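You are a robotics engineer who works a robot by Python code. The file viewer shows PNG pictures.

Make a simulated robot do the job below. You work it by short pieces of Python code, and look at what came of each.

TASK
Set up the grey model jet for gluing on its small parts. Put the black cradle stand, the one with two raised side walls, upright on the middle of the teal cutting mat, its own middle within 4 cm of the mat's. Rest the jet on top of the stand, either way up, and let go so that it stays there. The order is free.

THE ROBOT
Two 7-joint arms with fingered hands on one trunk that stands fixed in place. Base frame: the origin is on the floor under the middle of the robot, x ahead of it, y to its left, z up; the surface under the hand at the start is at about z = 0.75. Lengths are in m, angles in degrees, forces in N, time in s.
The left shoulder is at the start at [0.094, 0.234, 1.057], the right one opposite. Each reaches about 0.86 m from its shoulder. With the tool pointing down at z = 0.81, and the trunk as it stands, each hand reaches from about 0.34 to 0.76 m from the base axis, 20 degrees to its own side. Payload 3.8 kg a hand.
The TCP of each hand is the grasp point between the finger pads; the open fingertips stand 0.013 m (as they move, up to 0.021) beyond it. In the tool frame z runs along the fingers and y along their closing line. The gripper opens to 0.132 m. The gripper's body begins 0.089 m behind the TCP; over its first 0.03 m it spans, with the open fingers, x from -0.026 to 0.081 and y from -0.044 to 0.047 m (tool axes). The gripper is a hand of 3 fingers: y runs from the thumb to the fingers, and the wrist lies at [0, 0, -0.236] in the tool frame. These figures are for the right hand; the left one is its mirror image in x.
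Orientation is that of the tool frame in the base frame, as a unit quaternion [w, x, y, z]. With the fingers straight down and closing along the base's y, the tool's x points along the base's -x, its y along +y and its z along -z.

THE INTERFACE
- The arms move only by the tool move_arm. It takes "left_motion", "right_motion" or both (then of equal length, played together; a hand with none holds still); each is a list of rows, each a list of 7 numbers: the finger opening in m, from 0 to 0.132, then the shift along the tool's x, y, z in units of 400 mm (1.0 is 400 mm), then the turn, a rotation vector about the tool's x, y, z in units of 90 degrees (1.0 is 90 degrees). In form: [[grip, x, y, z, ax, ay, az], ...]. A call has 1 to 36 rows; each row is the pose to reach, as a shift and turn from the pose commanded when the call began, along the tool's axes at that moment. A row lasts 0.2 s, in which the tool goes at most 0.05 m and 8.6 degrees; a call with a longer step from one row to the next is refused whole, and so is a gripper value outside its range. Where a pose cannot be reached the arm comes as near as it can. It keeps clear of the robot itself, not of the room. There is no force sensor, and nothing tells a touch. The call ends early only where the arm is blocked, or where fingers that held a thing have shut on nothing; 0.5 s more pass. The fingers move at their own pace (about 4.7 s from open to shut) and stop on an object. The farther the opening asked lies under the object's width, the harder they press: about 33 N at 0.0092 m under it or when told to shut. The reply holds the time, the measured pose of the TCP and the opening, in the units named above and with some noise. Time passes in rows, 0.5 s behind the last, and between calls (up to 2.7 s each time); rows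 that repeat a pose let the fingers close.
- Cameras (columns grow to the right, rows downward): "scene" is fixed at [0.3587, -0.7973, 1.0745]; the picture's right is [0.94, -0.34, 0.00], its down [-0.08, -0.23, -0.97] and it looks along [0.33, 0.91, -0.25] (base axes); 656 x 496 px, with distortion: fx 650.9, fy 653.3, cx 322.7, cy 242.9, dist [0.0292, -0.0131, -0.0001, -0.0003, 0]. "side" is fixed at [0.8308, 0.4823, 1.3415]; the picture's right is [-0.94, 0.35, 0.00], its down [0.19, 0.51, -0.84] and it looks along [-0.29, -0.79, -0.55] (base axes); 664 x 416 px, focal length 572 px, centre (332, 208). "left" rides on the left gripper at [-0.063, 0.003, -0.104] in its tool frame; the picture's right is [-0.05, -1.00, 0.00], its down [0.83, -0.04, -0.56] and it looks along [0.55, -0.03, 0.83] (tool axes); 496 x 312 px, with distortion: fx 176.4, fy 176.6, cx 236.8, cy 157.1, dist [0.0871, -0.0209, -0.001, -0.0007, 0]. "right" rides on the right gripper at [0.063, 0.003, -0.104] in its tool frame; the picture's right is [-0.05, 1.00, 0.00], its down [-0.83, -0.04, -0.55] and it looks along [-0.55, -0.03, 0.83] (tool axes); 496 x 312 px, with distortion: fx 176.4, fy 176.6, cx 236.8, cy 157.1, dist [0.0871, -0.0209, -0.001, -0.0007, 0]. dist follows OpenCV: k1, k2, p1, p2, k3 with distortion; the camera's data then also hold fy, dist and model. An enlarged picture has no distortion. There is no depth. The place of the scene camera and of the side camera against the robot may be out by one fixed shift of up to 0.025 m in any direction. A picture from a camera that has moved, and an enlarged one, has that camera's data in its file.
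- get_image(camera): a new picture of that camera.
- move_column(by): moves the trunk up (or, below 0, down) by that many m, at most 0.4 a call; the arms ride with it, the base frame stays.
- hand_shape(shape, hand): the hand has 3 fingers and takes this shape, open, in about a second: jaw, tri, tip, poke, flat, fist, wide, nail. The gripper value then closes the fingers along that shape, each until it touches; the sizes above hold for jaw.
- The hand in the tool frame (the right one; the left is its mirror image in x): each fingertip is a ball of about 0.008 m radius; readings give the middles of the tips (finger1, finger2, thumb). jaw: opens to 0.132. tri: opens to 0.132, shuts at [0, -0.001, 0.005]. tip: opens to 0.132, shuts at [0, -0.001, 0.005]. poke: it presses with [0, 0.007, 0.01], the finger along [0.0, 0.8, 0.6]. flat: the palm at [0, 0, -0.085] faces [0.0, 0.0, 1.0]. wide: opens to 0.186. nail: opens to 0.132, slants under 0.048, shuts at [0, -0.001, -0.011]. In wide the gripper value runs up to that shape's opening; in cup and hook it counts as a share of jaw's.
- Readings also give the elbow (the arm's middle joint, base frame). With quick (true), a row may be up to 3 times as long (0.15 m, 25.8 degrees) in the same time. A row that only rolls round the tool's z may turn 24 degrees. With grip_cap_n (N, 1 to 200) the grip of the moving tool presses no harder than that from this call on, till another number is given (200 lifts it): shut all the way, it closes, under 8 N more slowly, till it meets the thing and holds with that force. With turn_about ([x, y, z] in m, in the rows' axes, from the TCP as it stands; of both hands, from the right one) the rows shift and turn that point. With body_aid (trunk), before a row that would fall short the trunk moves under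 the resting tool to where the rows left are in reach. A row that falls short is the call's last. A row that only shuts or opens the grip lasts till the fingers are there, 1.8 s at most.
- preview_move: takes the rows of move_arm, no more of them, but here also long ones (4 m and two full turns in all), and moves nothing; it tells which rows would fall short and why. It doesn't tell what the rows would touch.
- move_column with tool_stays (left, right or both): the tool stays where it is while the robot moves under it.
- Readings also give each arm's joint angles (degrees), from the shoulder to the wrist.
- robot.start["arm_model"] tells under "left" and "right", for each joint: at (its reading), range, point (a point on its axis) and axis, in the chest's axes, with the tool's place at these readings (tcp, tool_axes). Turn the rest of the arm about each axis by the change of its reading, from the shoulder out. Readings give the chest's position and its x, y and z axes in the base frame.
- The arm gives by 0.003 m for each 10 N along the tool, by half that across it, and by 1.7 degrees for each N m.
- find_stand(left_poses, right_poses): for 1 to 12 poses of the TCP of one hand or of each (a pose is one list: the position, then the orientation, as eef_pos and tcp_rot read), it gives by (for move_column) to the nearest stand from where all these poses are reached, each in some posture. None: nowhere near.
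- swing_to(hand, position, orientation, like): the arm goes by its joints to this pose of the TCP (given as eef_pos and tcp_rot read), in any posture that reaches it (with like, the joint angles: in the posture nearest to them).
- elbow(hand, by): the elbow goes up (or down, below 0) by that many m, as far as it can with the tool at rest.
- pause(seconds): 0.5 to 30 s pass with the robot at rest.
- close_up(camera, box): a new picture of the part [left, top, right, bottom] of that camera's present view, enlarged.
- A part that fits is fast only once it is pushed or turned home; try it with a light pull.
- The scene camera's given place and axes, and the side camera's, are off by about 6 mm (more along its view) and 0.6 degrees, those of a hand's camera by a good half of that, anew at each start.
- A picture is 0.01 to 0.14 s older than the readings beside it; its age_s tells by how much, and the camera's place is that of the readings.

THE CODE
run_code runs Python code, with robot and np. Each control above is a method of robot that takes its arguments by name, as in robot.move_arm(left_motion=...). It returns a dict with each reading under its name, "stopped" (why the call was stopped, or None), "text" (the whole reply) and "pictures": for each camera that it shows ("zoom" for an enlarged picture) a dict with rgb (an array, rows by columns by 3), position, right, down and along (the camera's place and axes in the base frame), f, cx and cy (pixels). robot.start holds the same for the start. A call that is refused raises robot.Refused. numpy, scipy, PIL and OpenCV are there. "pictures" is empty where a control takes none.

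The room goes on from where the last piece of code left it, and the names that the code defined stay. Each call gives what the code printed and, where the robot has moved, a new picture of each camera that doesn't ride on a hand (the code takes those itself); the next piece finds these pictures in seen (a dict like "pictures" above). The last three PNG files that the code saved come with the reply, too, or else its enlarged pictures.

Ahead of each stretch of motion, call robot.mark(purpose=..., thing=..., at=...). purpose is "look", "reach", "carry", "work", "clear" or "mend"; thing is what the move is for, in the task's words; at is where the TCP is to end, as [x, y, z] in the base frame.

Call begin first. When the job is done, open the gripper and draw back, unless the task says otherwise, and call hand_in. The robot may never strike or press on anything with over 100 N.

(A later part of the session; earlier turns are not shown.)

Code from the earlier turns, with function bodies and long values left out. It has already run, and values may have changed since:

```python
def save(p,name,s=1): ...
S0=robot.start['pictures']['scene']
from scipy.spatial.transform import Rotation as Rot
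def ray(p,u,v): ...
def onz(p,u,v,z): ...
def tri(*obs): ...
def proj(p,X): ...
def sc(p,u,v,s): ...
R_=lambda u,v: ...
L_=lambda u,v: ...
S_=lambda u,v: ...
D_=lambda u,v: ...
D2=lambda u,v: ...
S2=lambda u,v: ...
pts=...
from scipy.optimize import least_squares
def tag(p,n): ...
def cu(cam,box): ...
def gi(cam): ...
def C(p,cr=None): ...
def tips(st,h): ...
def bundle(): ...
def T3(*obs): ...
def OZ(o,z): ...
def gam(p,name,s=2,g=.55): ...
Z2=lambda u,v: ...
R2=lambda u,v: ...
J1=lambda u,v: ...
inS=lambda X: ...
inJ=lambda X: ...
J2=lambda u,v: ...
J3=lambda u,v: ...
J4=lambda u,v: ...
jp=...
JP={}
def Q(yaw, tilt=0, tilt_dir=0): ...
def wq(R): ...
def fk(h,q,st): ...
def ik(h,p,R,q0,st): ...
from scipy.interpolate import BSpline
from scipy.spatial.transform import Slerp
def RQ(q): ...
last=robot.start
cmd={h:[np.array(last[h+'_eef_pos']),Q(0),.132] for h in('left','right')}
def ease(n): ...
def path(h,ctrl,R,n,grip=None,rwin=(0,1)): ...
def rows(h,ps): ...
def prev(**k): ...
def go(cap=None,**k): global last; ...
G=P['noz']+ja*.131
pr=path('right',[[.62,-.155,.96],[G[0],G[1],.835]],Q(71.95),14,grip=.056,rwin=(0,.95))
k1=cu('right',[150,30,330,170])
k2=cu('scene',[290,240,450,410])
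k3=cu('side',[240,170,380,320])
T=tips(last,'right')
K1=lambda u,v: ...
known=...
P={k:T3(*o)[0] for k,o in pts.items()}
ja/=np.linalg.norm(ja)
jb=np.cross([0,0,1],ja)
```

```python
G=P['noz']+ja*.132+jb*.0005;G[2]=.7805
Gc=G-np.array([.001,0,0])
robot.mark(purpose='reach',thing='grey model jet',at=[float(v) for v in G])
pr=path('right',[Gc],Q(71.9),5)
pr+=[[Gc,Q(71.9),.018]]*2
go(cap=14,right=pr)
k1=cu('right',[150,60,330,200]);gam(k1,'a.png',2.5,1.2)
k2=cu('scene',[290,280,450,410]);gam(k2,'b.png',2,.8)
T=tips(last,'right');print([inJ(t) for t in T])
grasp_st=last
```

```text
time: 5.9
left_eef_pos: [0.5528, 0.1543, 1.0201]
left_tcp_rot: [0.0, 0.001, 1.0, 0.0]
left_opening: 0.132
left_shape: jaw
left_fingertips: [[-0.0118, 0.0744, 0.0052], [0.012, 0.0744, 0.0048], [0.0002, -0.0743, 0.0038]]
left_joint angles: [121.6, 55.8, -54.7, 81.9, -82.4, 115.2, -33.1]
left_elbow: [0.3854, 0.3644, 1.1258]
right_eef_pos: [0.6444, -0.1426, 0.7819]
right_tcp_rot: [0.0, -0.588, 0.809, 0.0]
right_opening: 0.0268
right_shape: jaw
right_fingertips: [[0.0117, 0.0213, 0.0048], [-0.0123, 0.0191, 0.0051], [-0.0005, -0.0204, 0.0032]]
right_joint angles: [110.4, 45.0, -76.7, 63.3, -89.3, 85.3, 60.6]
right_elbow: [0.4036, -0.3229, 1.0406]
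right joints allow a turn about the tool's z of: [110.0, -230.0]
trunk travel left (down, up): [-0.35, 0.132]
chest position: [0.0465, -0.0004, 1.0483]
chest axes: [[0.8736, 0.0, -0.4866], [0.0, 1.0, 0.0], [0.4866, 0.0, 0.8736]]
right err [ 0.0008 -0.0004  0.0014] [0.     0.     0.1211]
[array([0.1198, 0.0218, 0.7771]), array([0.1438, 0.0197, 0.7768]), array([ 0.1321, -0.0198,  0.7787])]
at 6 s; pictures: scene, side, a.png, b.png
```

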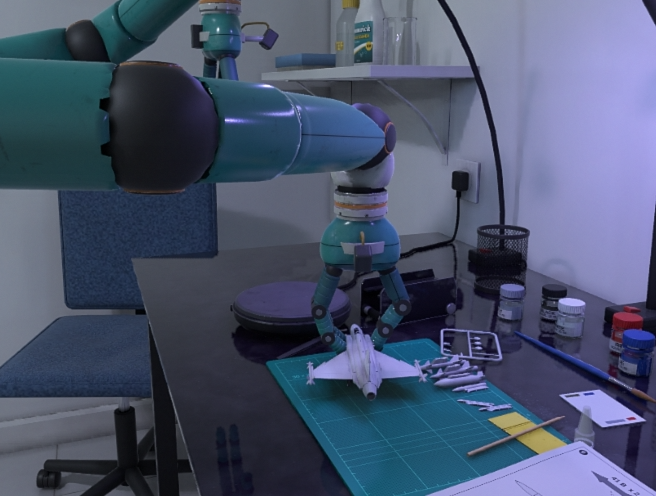

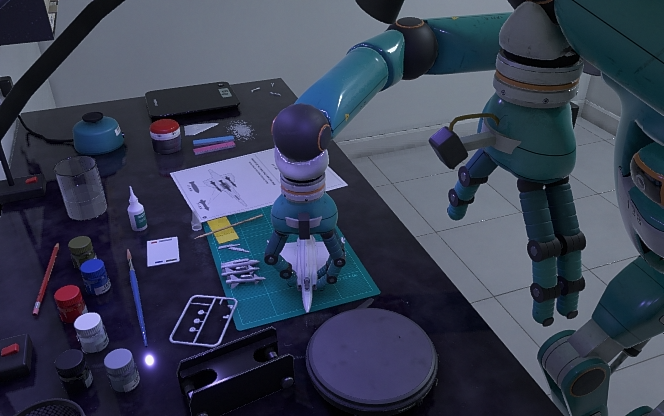

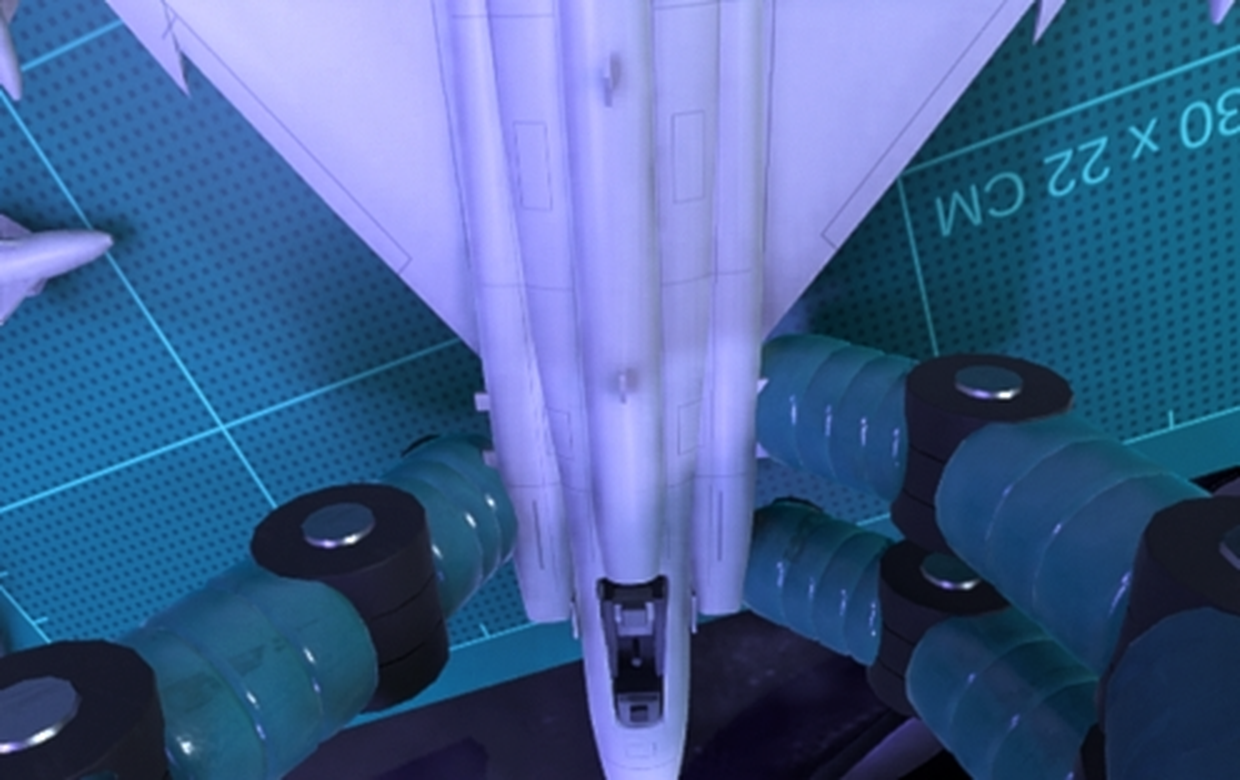

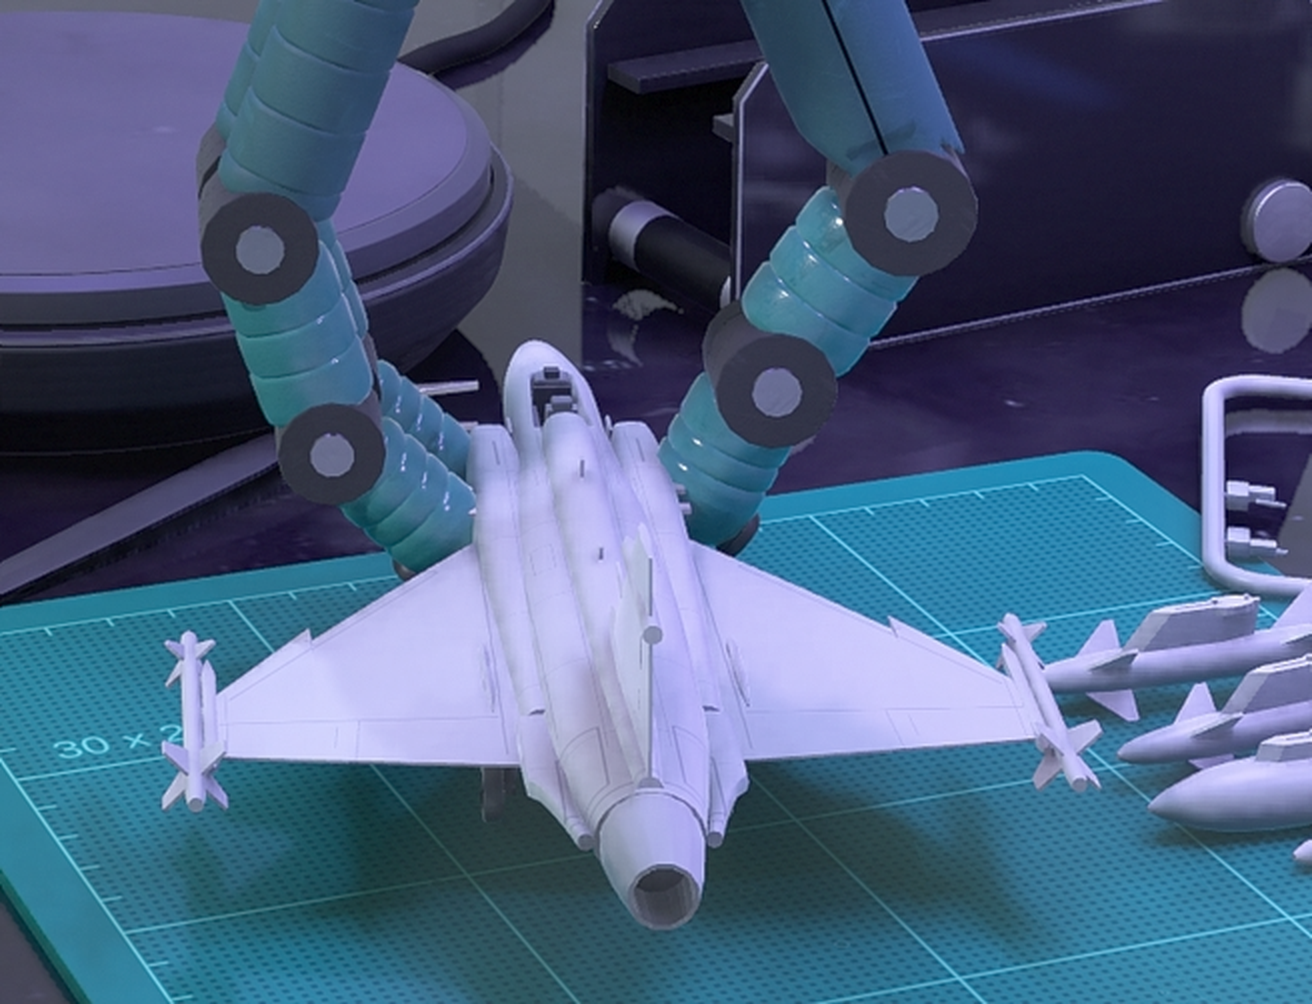

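```python
W=np.array([.63,-.42,.94])
robot.mark(purpose='carry',thing='grey model jet',at=list(map(float,W)))
go(right=path('right',[Gc+[0,-.003,.05]],Q(71.9),6))
k1b=cu('right',[150,60,330,200]);gam(k1b,'a.png',2.5,1.2)
k2=cu('scene',[290,240,450,390]);gam(k2,'b.png',2,.8)
top=[OZ(Z2(*p),.8061) for p in [(892,191),(236,438),(1018,391),(331,665)]]
Sc=np.mean(top,0); sa=(top[1]-top[0]+top[3]-top[2]); sa/=np.linalg.norm(sa); sb=np.cross([0,0,1],sa)
sy=np.degrees(np.arctan2(sa[1],sa[0]));print('stand',Sc,sy)
```

```text
time: 7.5
left_eef_pos: [0.5528, 0.1543, 1.0201]
left_tcp_rot: [0.0, 0.001, 1.0, 0.0]
left_opening: 0.132
left_shape: jaw
left_fingertips: [[-0.0118, 0.0744, 0.0052], [0.012, 0.0744, 0.0048], [0.0002, -0.0743, 0.0038]]
left_joint angles: [121.6, 55.8, -54.7, 81.9, -82.4, 115.2, -33.1]
left_elbow: [0.3854, 0.3644, 1.1258]
right_eef_pos: [0.6436, -0.1447, 0.8313]
right_tcp_rot: [0.001, -0.588, 0.809, 0.0]
right_opening: 0.0268
right_shape: jaw
right_fingertips: [[0.0117, 0.0213, 0.0048], [-0.0123, 0.0191, 0.0051], [0.0, -0.0199, 0.0032]]
right_joint angles: [114.3, 46.8, -75.3, 64.2, -87.4, 89.9, 60.6]
right_elbow: [0.4037, -0.3249, 1.0685]
right joints allow a turn about the tool's z of: [110.0, -230.0]
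trunk travel left (down, up): [-0.35, 0.132]
chest position: [0.0466, -0.0004, 1.0483]
chest axes: [[0.8736, 0.0, -0.4866], [0.0, 1.0, 0.0], [0.4866, 0.0, 0.8736]]
right err [0.     0.0005 0.0008] [ 0.0673 -0.0928  0.1211]
stand [ 0.7804 -0.0043  0.8061] 7.703588514372318
at 8 s; pictures: scene, side, a.png, b.png
```

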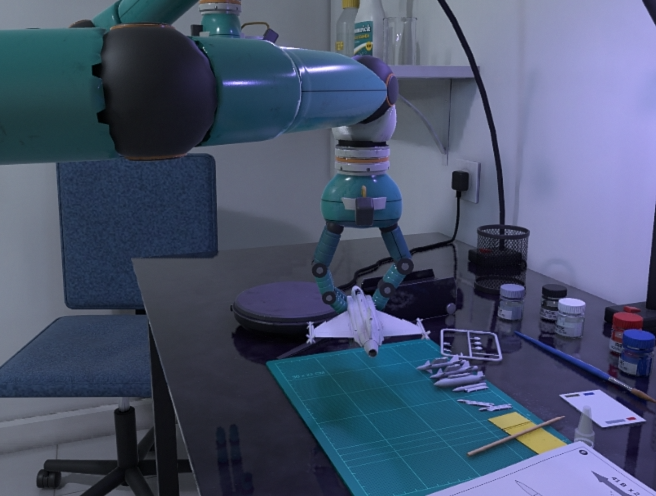

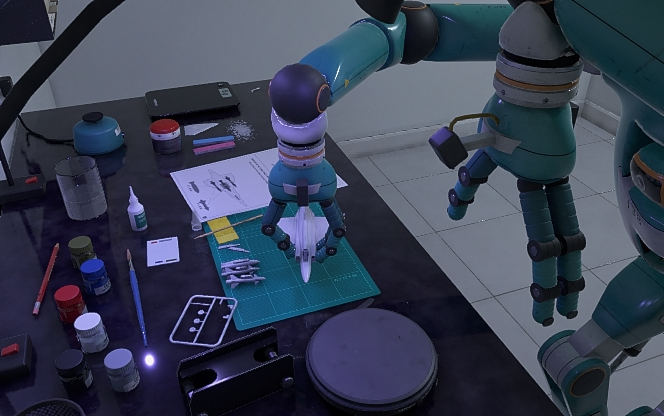

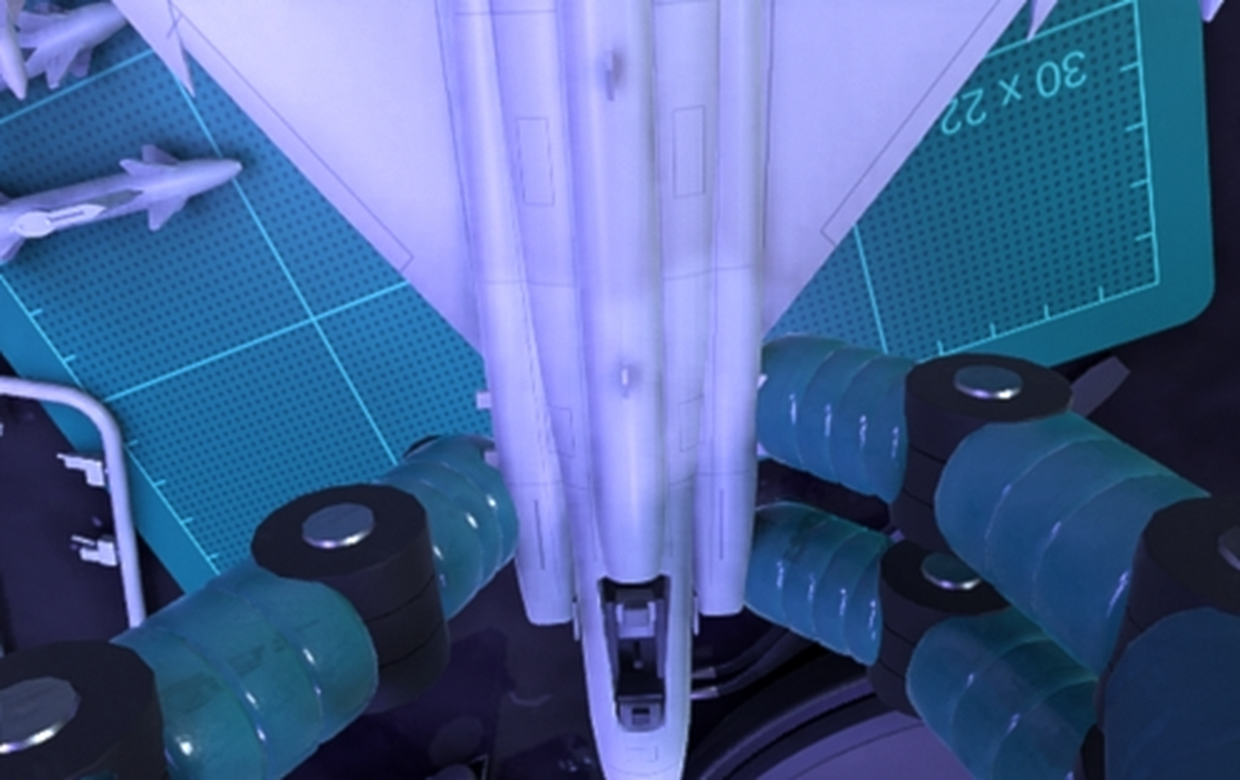

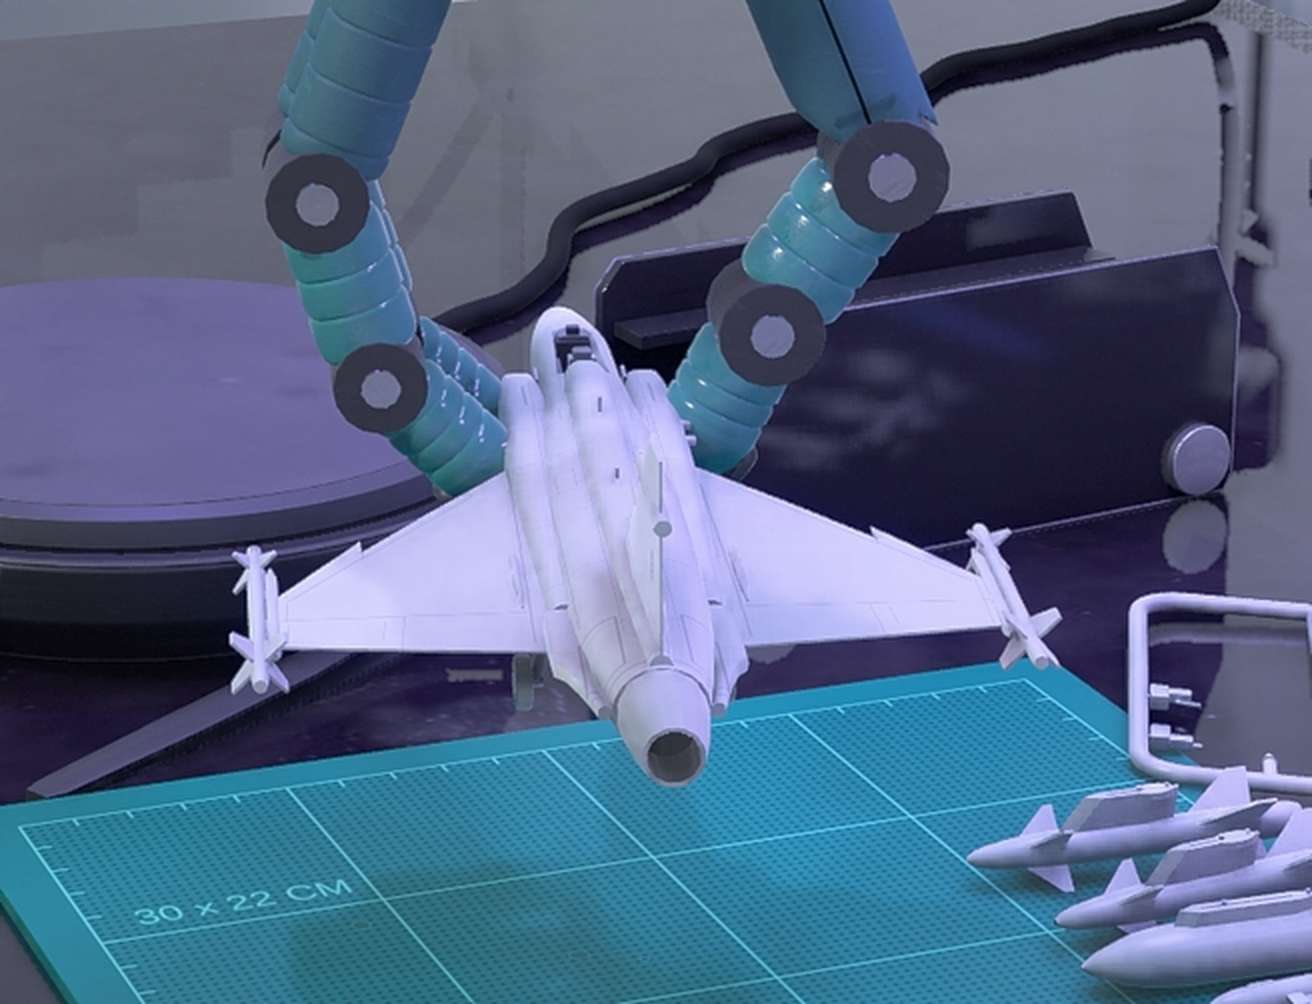

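```python
TILT=45
RS=Q(sy,TILT,sy)
GS=Sc-sa*.005;GS[2]=.789
PS=GS-sa*.035+[0,0,.05]
pl=path('left',[[.60,.14,.93],[.70,-.012,.885],PS],RS,14,grip=.088,rwin=(0,.9))
pr=path('right',[[.64,-.20,.92],W],Q(110),14)
for (p,R,g),(p2,R2_,_) in zip(pl,pr):
    w=p+R.apply([0,0,-.236]);c=p+R.apply([-.075,0,-.11])
    print(p,w,round(np.linalg.norm(w-[.62,.06,1.24]),3),round(np.linalg.norm(c-[.64,.054,1.22]),3),round(np.linalg.norm((w-p2)[:2]),3))
prev(left=pl,right=pr)
```

```text
[0.5571 0.1528 1.012 ] [0.5512 0.1524 1.2479] 0.115 0.138 0.316
[0.5647 0.1497 0.9986] [0.5488 0.1485 1.234 ] 0.114 0.144 0.322
[0.5752 0.1441 0.9813] [0.5461 0.1418 1.2155] 0.113 0.151 0.329
[0.5886 0.1348 0.962 ] [0.5437 0.1311 1.1937] 0.114 0.158 0.338
[0.6043 0.1211 0.9428] [0.5419 0.1155 1.1703] 0.118 0.166 0.345
[0.6216 0.1024 0.9259] [0.5408 0.0946 1.1475] 0.127 0.173 0.35
[0.6393 0.0796 0.9131] [0.54   0.0693 1.127 ] 0.139 0.179 0.353
[0.6564 0.0545 0.9045] [0.5395 0.0415 1.1091] 0.155 0.185 0.354
[0.674  0.0314 0.895 ] [0.5409 0.0156 1.0893] 0.176 0.196 0.355
[0.6919 0.0126 0.8834] [ 0.5445 -0.0059  1.0668] 0.2 0.213 0.359
[ 0.7089 -0.0004  0.8702] [ 0.5497 -0.0214  1.0431] 0.224 0.231 0.365
[ 0.7236 -0.0073  0.8569] [ 0.5582 -0.0297  1.0238] 0.242 0.248 0.374
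[ 0.7345 -0.0096  0.8459] [ 0.5691 -0.0319  1.0128] 0.25 0.262 0.384
[ 0.7408 -0.0097  0.839 ] [ 0.5754 -0.032   1.0059] 0.255 0.27 0.392
every row is in reach
left fingertips at the last pose, as now bent (base frame): [[0.743, 0.066, 0.844], [0.727, 0.063, 0.827], [0.754, -0.083, 0.836]]
right fingertips at the last pose, as now bent (base frame): [[0.614, -0.439, 0.936], [0.607, -0.416, 0.936], [0.649, -0.413, 0.938]]
at 8 s; pictures: scene, side
```

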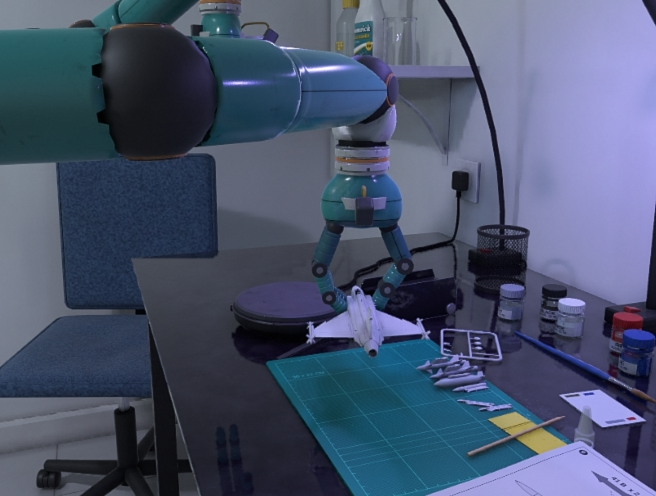

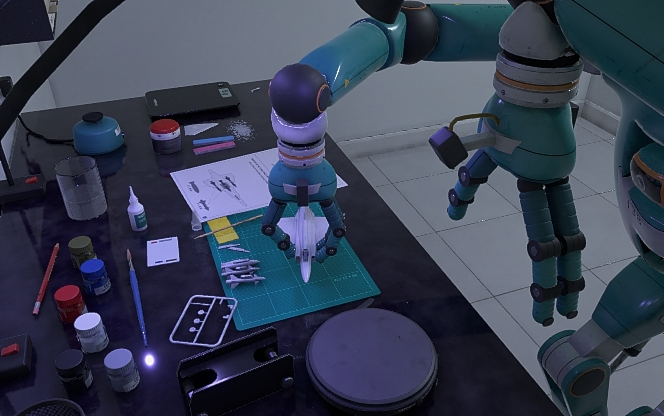

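```python
robot.mark(purpose='reach',thing='black cradle stand',at=list(map(float,GS)))
pl=path('left',[[.585,.145,.915],[.70,-.012,.88],PS],RS,15,grip=.088,rwin=(0,.9))
pr=path('right',[[.64,-.20,.92],W],Q(110),15)
go(left=pl,right=pr)
L1=gi('left');m1=cu('left',[130,40,350,200]);gam(m1,'a.png',2.5,.6)
for t in top: print((proj(C(m1),t)[0]+.5)*2.5-.5)
c=proj(C(S0),W+[.01,-.03,-.01])[0];print(c)
m2=cu('scene',[int(c[0]-130),int(c[1]-80),min(656,int(c[0]+150)),int(c[1]+70)]);gam(m2,'b.png',2,.7)
m3=cu('side',[150,260,400,416]);gam(m3,'c.png',2,.7)
wait_st=last
```

```text
time: 11.0
left_eef_pos: [0.7406, -0.0111, 0.8377]
left_tcp_rot: [0.382, -0.059, 0.922, 0.025]
left_opening: 0.086
left_shape: jaw
left_fingertips: [[-0.0122, 0.0508, 0.006], [0.0121, 0.051, 0.0061], [-0.0002, -0.0531, 0.0045]]
left_joint angles: [115.0, 27.3, -80.1, 65.9, -134.4, 72.2, -9.3]
left_elbow: [0.4153, 0.2195, 1.0372]
right_eef_pos: [0.6304, -0.4195, 0.9408]
right_tcp_rot: [-0.001, 0.819, -0.574, 0.002]
right_opening: 0.0269
right_shape: jaw
right_fingertips: [[0.0117, 0.0213, 0.0048], [-0.0123, 0.0191, 0.0051], [0.0002, -0.0207, 0.0039]]
right_joint angles: [116.3, 71.7, -70.6, 54.0, -86.3, 101.5, -10.3]
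right_elbow: [0.3358, -0.4405, 1.1138]
left joints allow a turn about the tool's z of: [170.0, -200.0]
right joints allow a turn about the tool's z of: [180.0, -160.0]
trunk travel left (down, up): [-0.35, 0.132]
chest position: [0.0464, -0.0004, 1.0488]
chest axes: [[0.874, 0.0, -0.486], [0.0, 1.0, 0.0], [0.486, 0.0, 0.874]]
left err [-0.0002 -0.0014 -0.0013] [ 0.06   -0.0061 -0.3564]
right err [0.0004 0.0005 0.0008] [-0.0376 -0.2534 -0.0497]
[778.2622 699.2163]
[774.2767  93.4843]
[467.4389 689.7815]
[507.7805  80.7208]
[527.9699 297.2826]
at 11 s; pictures: scene, side, a.png, b.png, c.png
```

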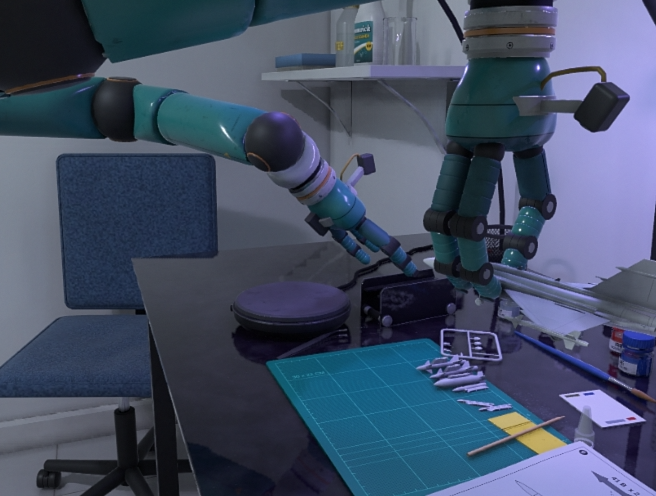

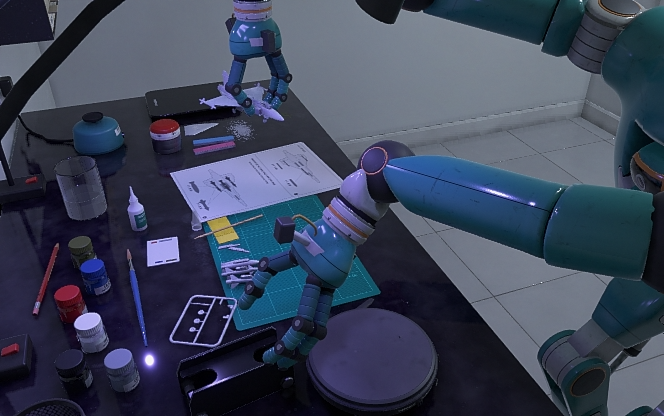

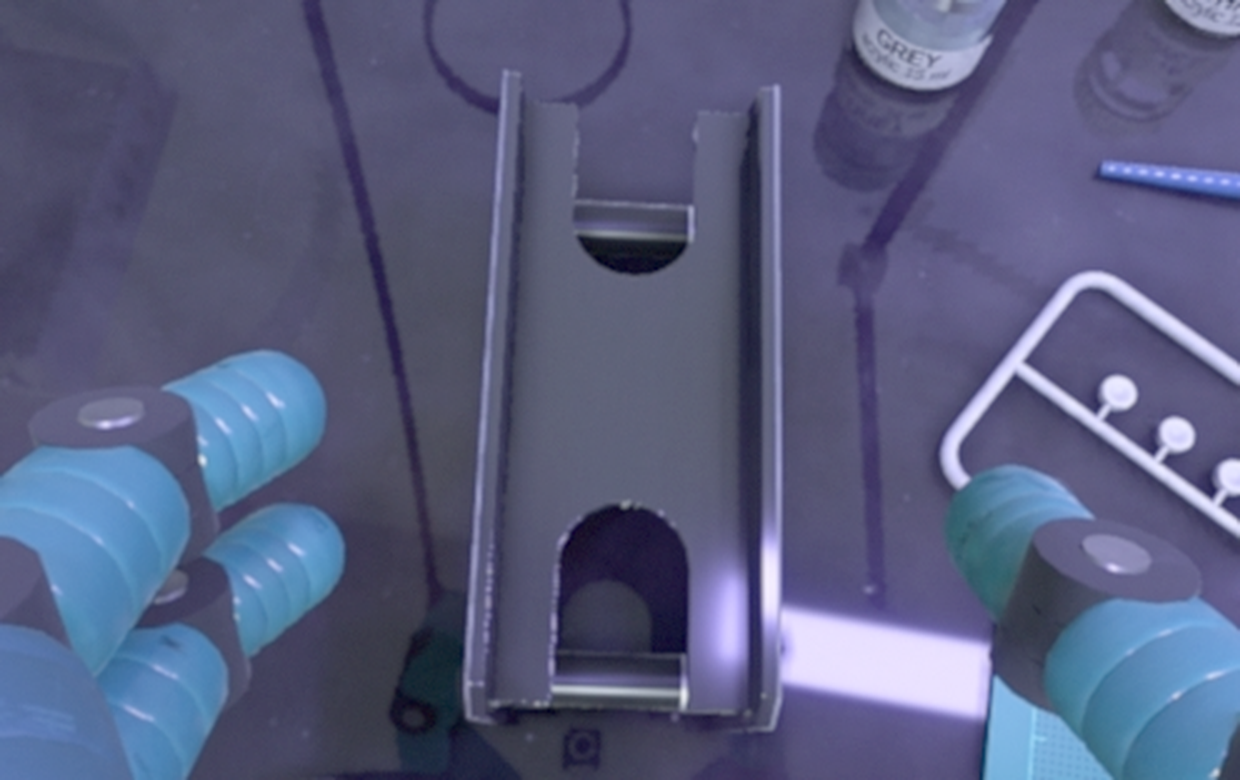

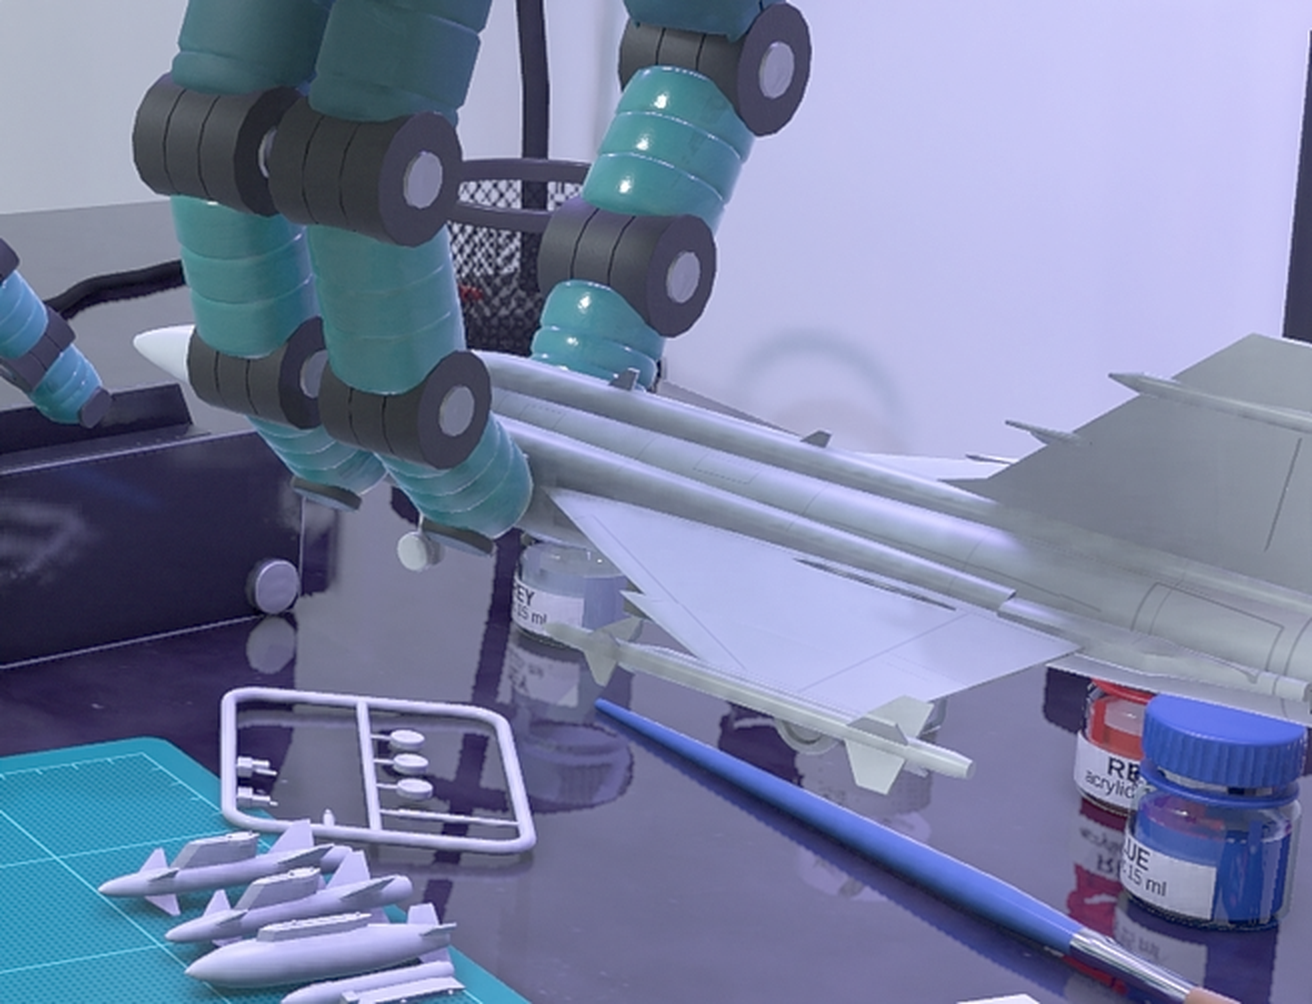

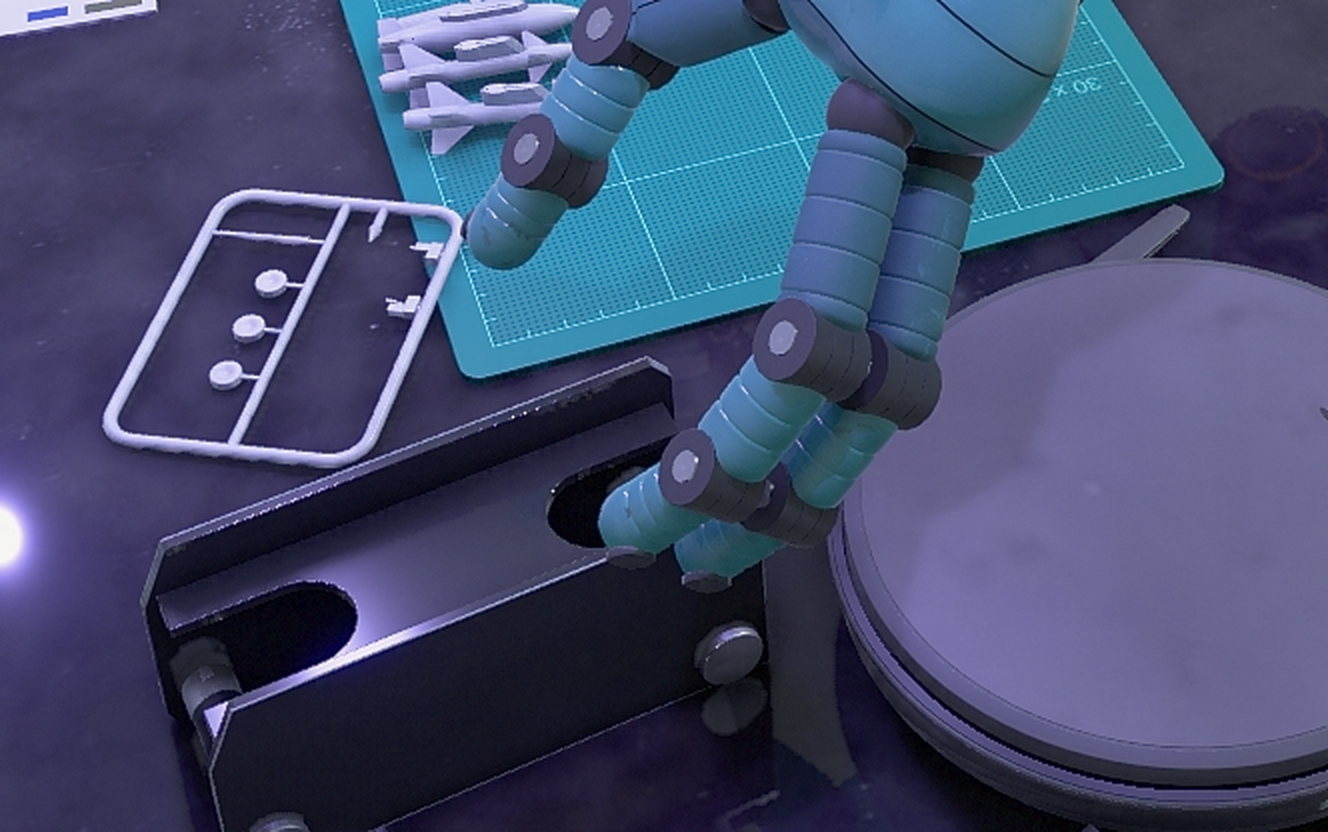

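```python
ZM=.7522
JM={k:inJ(P[k])-[0,0,ZM] for k in list(jp)+['nose','noz','wnf','wff']}
m4=cu('side',[185,60,300,132]);gam(m4,'a.png',2,1)
m5=cu('right',[60,0,420,226]);gam(m5,'b.png',2.5,1)
m6=cu('scene',[465,275,585,360]);gam(m6,'c.png',2,.8)
M1=lambda u,v:sc(m1,u,v,2.5)
for p in [(781,700),(779,86),(466,683),(504,71)]: print(inS(OZ(M1(*p),.8061)))
for n,o in {'slot1 corner':[Z2(936,291),R2(645,308),M1(688,709)],'slot2 corner':[Z2(251,558),R2(606,704),M1(698,111)]}.items():
    X,e=T3(*o);print(n,inS(X),e)
for p in [(625,503),(634,274),(552,703),(688,709),(578,103),(698,111),(557,570),(690,570),(574,215),(694,220)]: print(p,inS(OZ(M1(*p),.7925)))
```

```text
[-0.0593 -0.027   0.8061]
[ 0.0613 -0.0273  0.8061]
[-0.0583  0.0268  0.8061]
[0.0613 0.0271 0.8061]
slot1 corner [-0.0611 -0.0132  0.7917] [0.0004, 0.0004, 0.0004]
slot2 corner [ 0.0635 -0.0127  0.793 ] [0.0007, 0.0008, 0.0013]
(625, 503) [-0.0218  0.0001  0.7925]
(634, 274) [ 0.0268 -0.0003  0.7925]
(552, 703) [-0.0606  0.0125  0.7925]
(688, 709) [-0.0608 -0.0128  0.7925]
(578, 103) [0.066  0.0127 0.7925]
(698, 111) [ 0.0656 -0.013   0.7925]
(557, 570) [-0.0355  0.0127  0.7925]
(690, 570) [-0.0345 -0.0127  0.7925]
(574, 215) [0.0395 0.0125 0.7925]
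(694, 220) [ 0.0398 -0.0125  0.7925]
at 11 s; pictures: a.png, b.png, c.png
```

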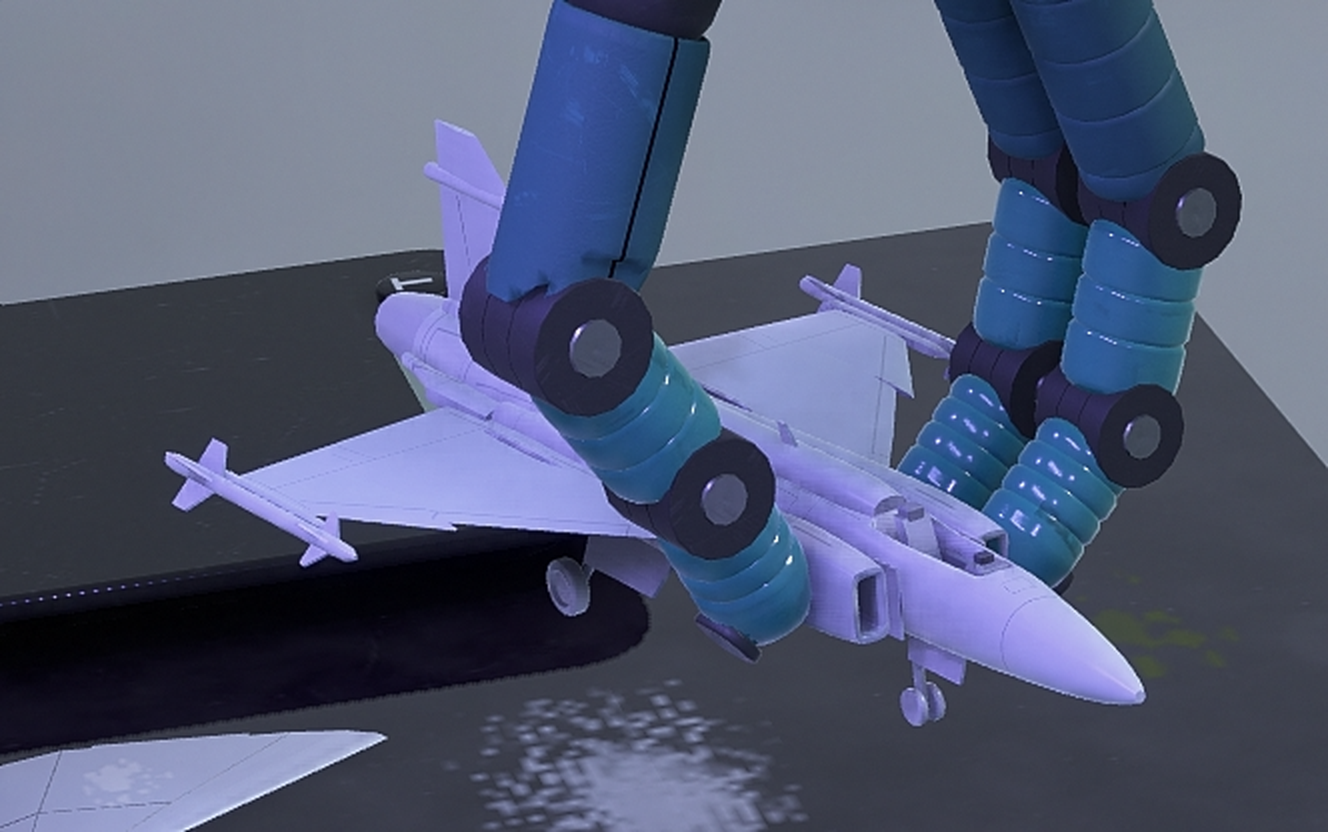

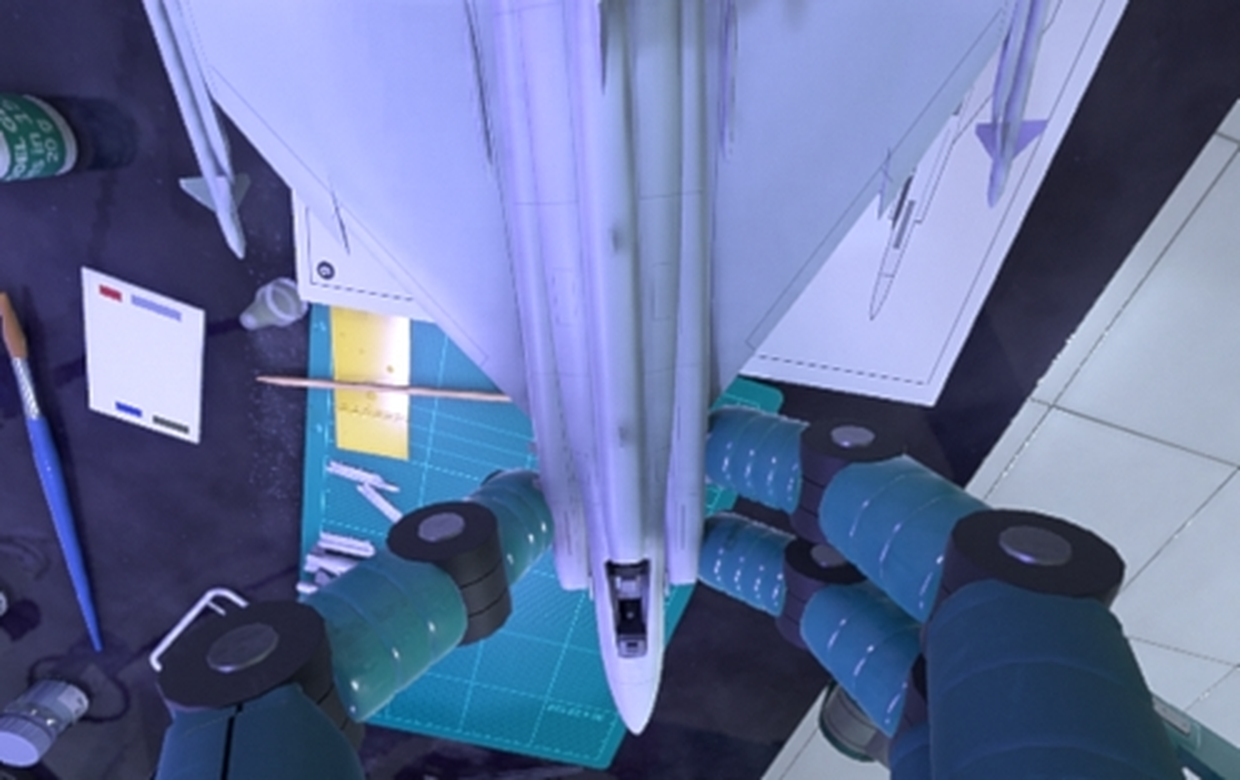

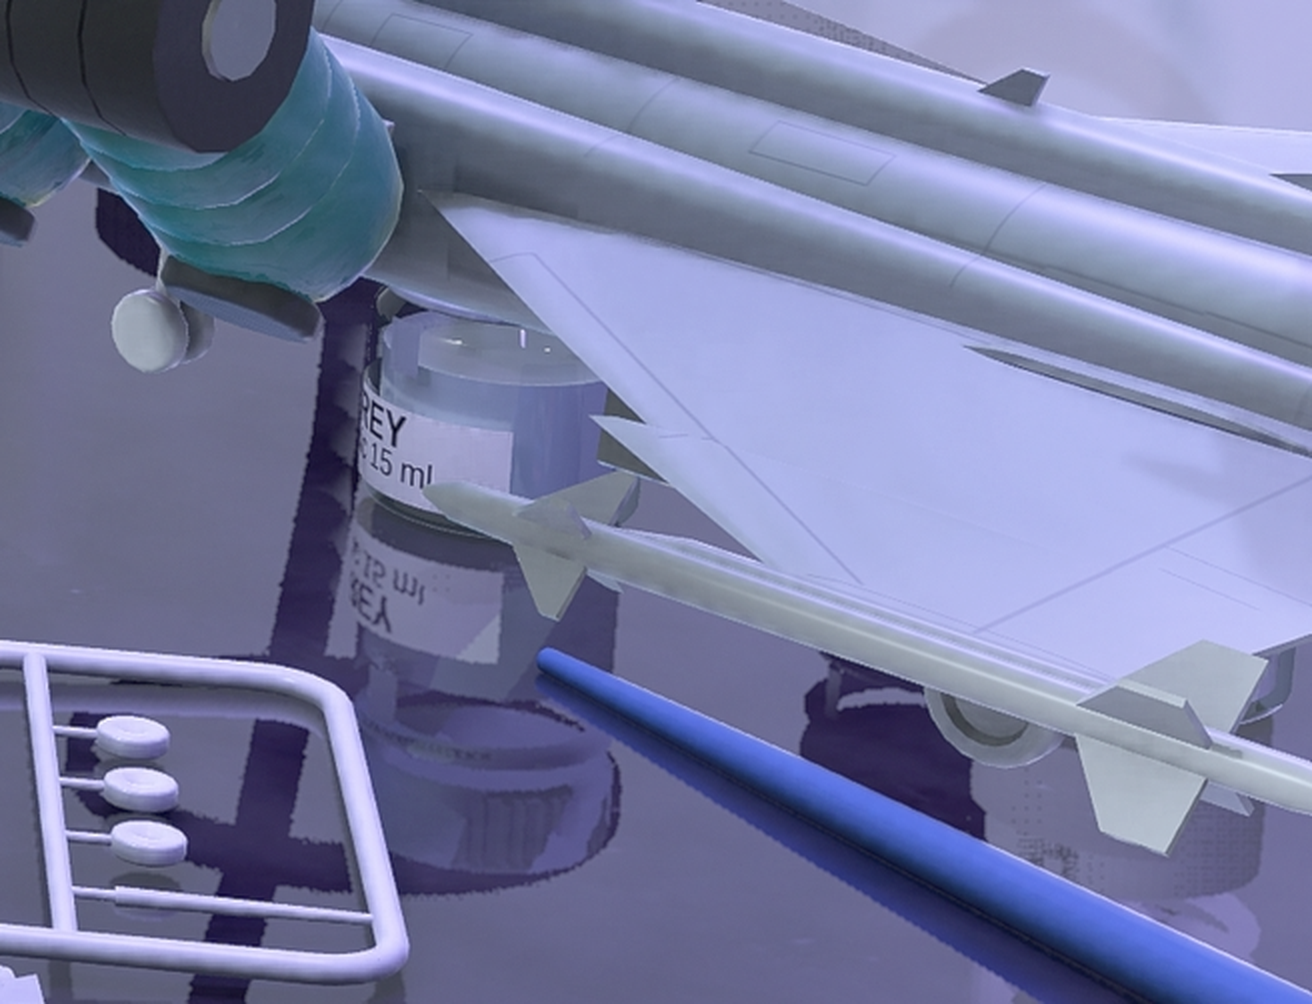

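```python
M2=lambda u,v:sc(m2,u,v,2);M4=lambda u,v:sc(m4,u,v,2);M5=lambda u,v:sc(m5,u,v,2.5);M6=lambda u,v:sc(m6,u,v,2)
def fitpose(model,obs,p0,yaw0,free=.002):
    cs=sorted({o[0]['cam'] for k,o in obs})
    def res(x):
        R=Rot.from_euler('ZYX',x[3:6],degrees=True);r=[x[6:]/free*.0003]
        for k,(p,u,v) in obs:
            q=C(p);X=x[:3]+R.apply(model[k]);d=np.dot(X-q['position'],q['along']);i=cs.index(p['cam'])
            r.append((proj(q,X)[0]-[u,v])/q['f']*d+x[6+2*i:8+2*i])
        return np.concatenate(r)*1000
    s=least_squares(res,np.r_[p0,yaw0,0,0,np.zeros(2*len(cs))])
    print('pose',s.x[:6],'cam offs',dict(zip(cs,s.x[6:].reshape(-1,2))),'rms mm',np.sqrt(np.mean(s.fun**2)))
    return s.x[:3],Rot.from_euler('ZYX',s.x[3:6],degrees=True),dict(zip(cs,s.x[6:].reshape(-1,2)))
obs=[('nose',M2(134,341)),('rootL',M6(420,190)),('toothL',M6(592,416)),('wnf',M6(423,491)),('mrL',M2(970,769)),('teL',M2(1084,651)),
('nose',M4(1144,699)),('wff',M4(357,559)),('mrR',M4(168,457)),('fintop',M4(436,120)),('mrL',M4(803,281)),('toothL',M4(913,398)),('toothR',M4(456,529)),
('nose',M5(638,735)),('wff',M5(242,258)),('wnf',M5(992,207)),('toothR',M5(347,252)),('toothL',M5(879,219)),('rootL',M5(711,405))]
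jp_,jR,offs=fitpose(JM,obs,[.67,-.54,.91],110)
def injet(o,axis,val):
    q=C(o[0]);org,d=ray(q,o[1],o[2]);of=offs[o[0]['cam']];org=org-of[0]*q['right']-of[1]*q['down']
    org=jR.inv().apply(org-jp_);d=jR.inv().apply(d);return org+d*(val-org[axis])/d[axis]
print('nose wheel',injet(M4(922,704),1,0),injet(M6(163,325),1,0))
print('main R',injet(M4(568,586),1,-.0165),injet(M4(568,586),2,.0045),'L',injet(M6(1000,767),2,0))
tp=np.array(wait_st['right_eef_pos']);tR=RQ(wait_st['right_tcp_rot'])
print('tcp in jet',jR.inv().apply(tp-jp_))
```

```text
pose [  0.6765  -0.545    0.9085 110.6045  -1.5067  -0.9086] cam offs {'right': array([0.0009, 0.0023]), 'scene': array([ 0.0017, -0.0006]), 'side': array([-0.0015,  0.0003])} rms mm 0.31000133562130644
nose wheel [0.1436 0.     0.0031] [0.1439 0.     0.0033]
main R [ 0.0725 -0.0165  0.0051] [ 0.0711 -0.0157  0.0045] L [0.0712 0.0164 0.    ]
tcp in jet [ 0.1345 -0.0014  0.0287]
at 11 s; pictures: none, as the robot has not moved
```

```python
GS=Sc-sa*.003;GS[2]=.7915
GSc=GS+[0,.001,.001]
robot.mark(purpose='reach',thing='black cradle stand',at=list(map(float,GS)))
RS=Q(sy+.2,TILT,sy+.2)
pl=path('left',[GSc],RS,5,grip=.08)+[[GSc,RS,.042]]*2
go(cap=22,left=pl)
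m1=cu('left',[100,20,380,260]);gam(m1,'a.png',2.5,.6)
m3=cu('side',[150,260,400,416]);gam(m3,'c.png',2,.7)
print([inS(t) for t in tips(last,'left')])
sg_st=last
```

```text
time: 13.8
left_eef_pos: [0.778, -0.0021, 0.7924]
left_tcp_rot: [0.381, -0.066, 0.922, 0.028]
left_opening: 0.0488
left_shape: jaw
left_fingertips: [[-0.012, 0.0326, 0.0043], [0.0121, 0.0323, 0.0047], [0.0004, -0.0309, 0.0027]]
left_joint angles: [111.9, 20.7, -81.2, 49.2, -135.0, 62.7, -14.5]
left_elbow: [0.4098, 0.1892, 1.0097]
right_eef_pos: [0.6304, -0.4201, 0.9407]
right_tcp_rot: [-0.001, 0.819, -0.574, 0.002]
right_opening: 0.027
right_shape: jaw
right_fingertips: [[0.0117, 0.0213, 0.0048], [-0.0123, 0.0191, 0.0051], [0.0002, -0.0207, 0.0039]]
right_joint angles: [116.3, 71.7, -70.6, 54.0, -86.3, 101.5, -10.3]
right_elbow: [0.3397, -0.4403, 1.1157]
left joints allow a turn about the tool's z of: [160.0, -200.0]
trunk travel left (down, up): [-0.35, 0.132]
chest position: [0.0466, -0.0004, 1.0488]
chest axes: [[0.8739, 0.0, -0.4861], [0.0, 1.0, 0.0], [0.4861, 0.0, 0.8739]]
left err [ 0.0006  0.0016 -0.0001] [0.0633 0.1004 0.3171]
[array([0.0091, 0.0352, 0.7979]), array([-0.0076,  0.0348,  0.7806]), array([-0.0002, -0.0284,  0.7902])]
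at 14 s; pictures: scene, side, a.png, c.png
```

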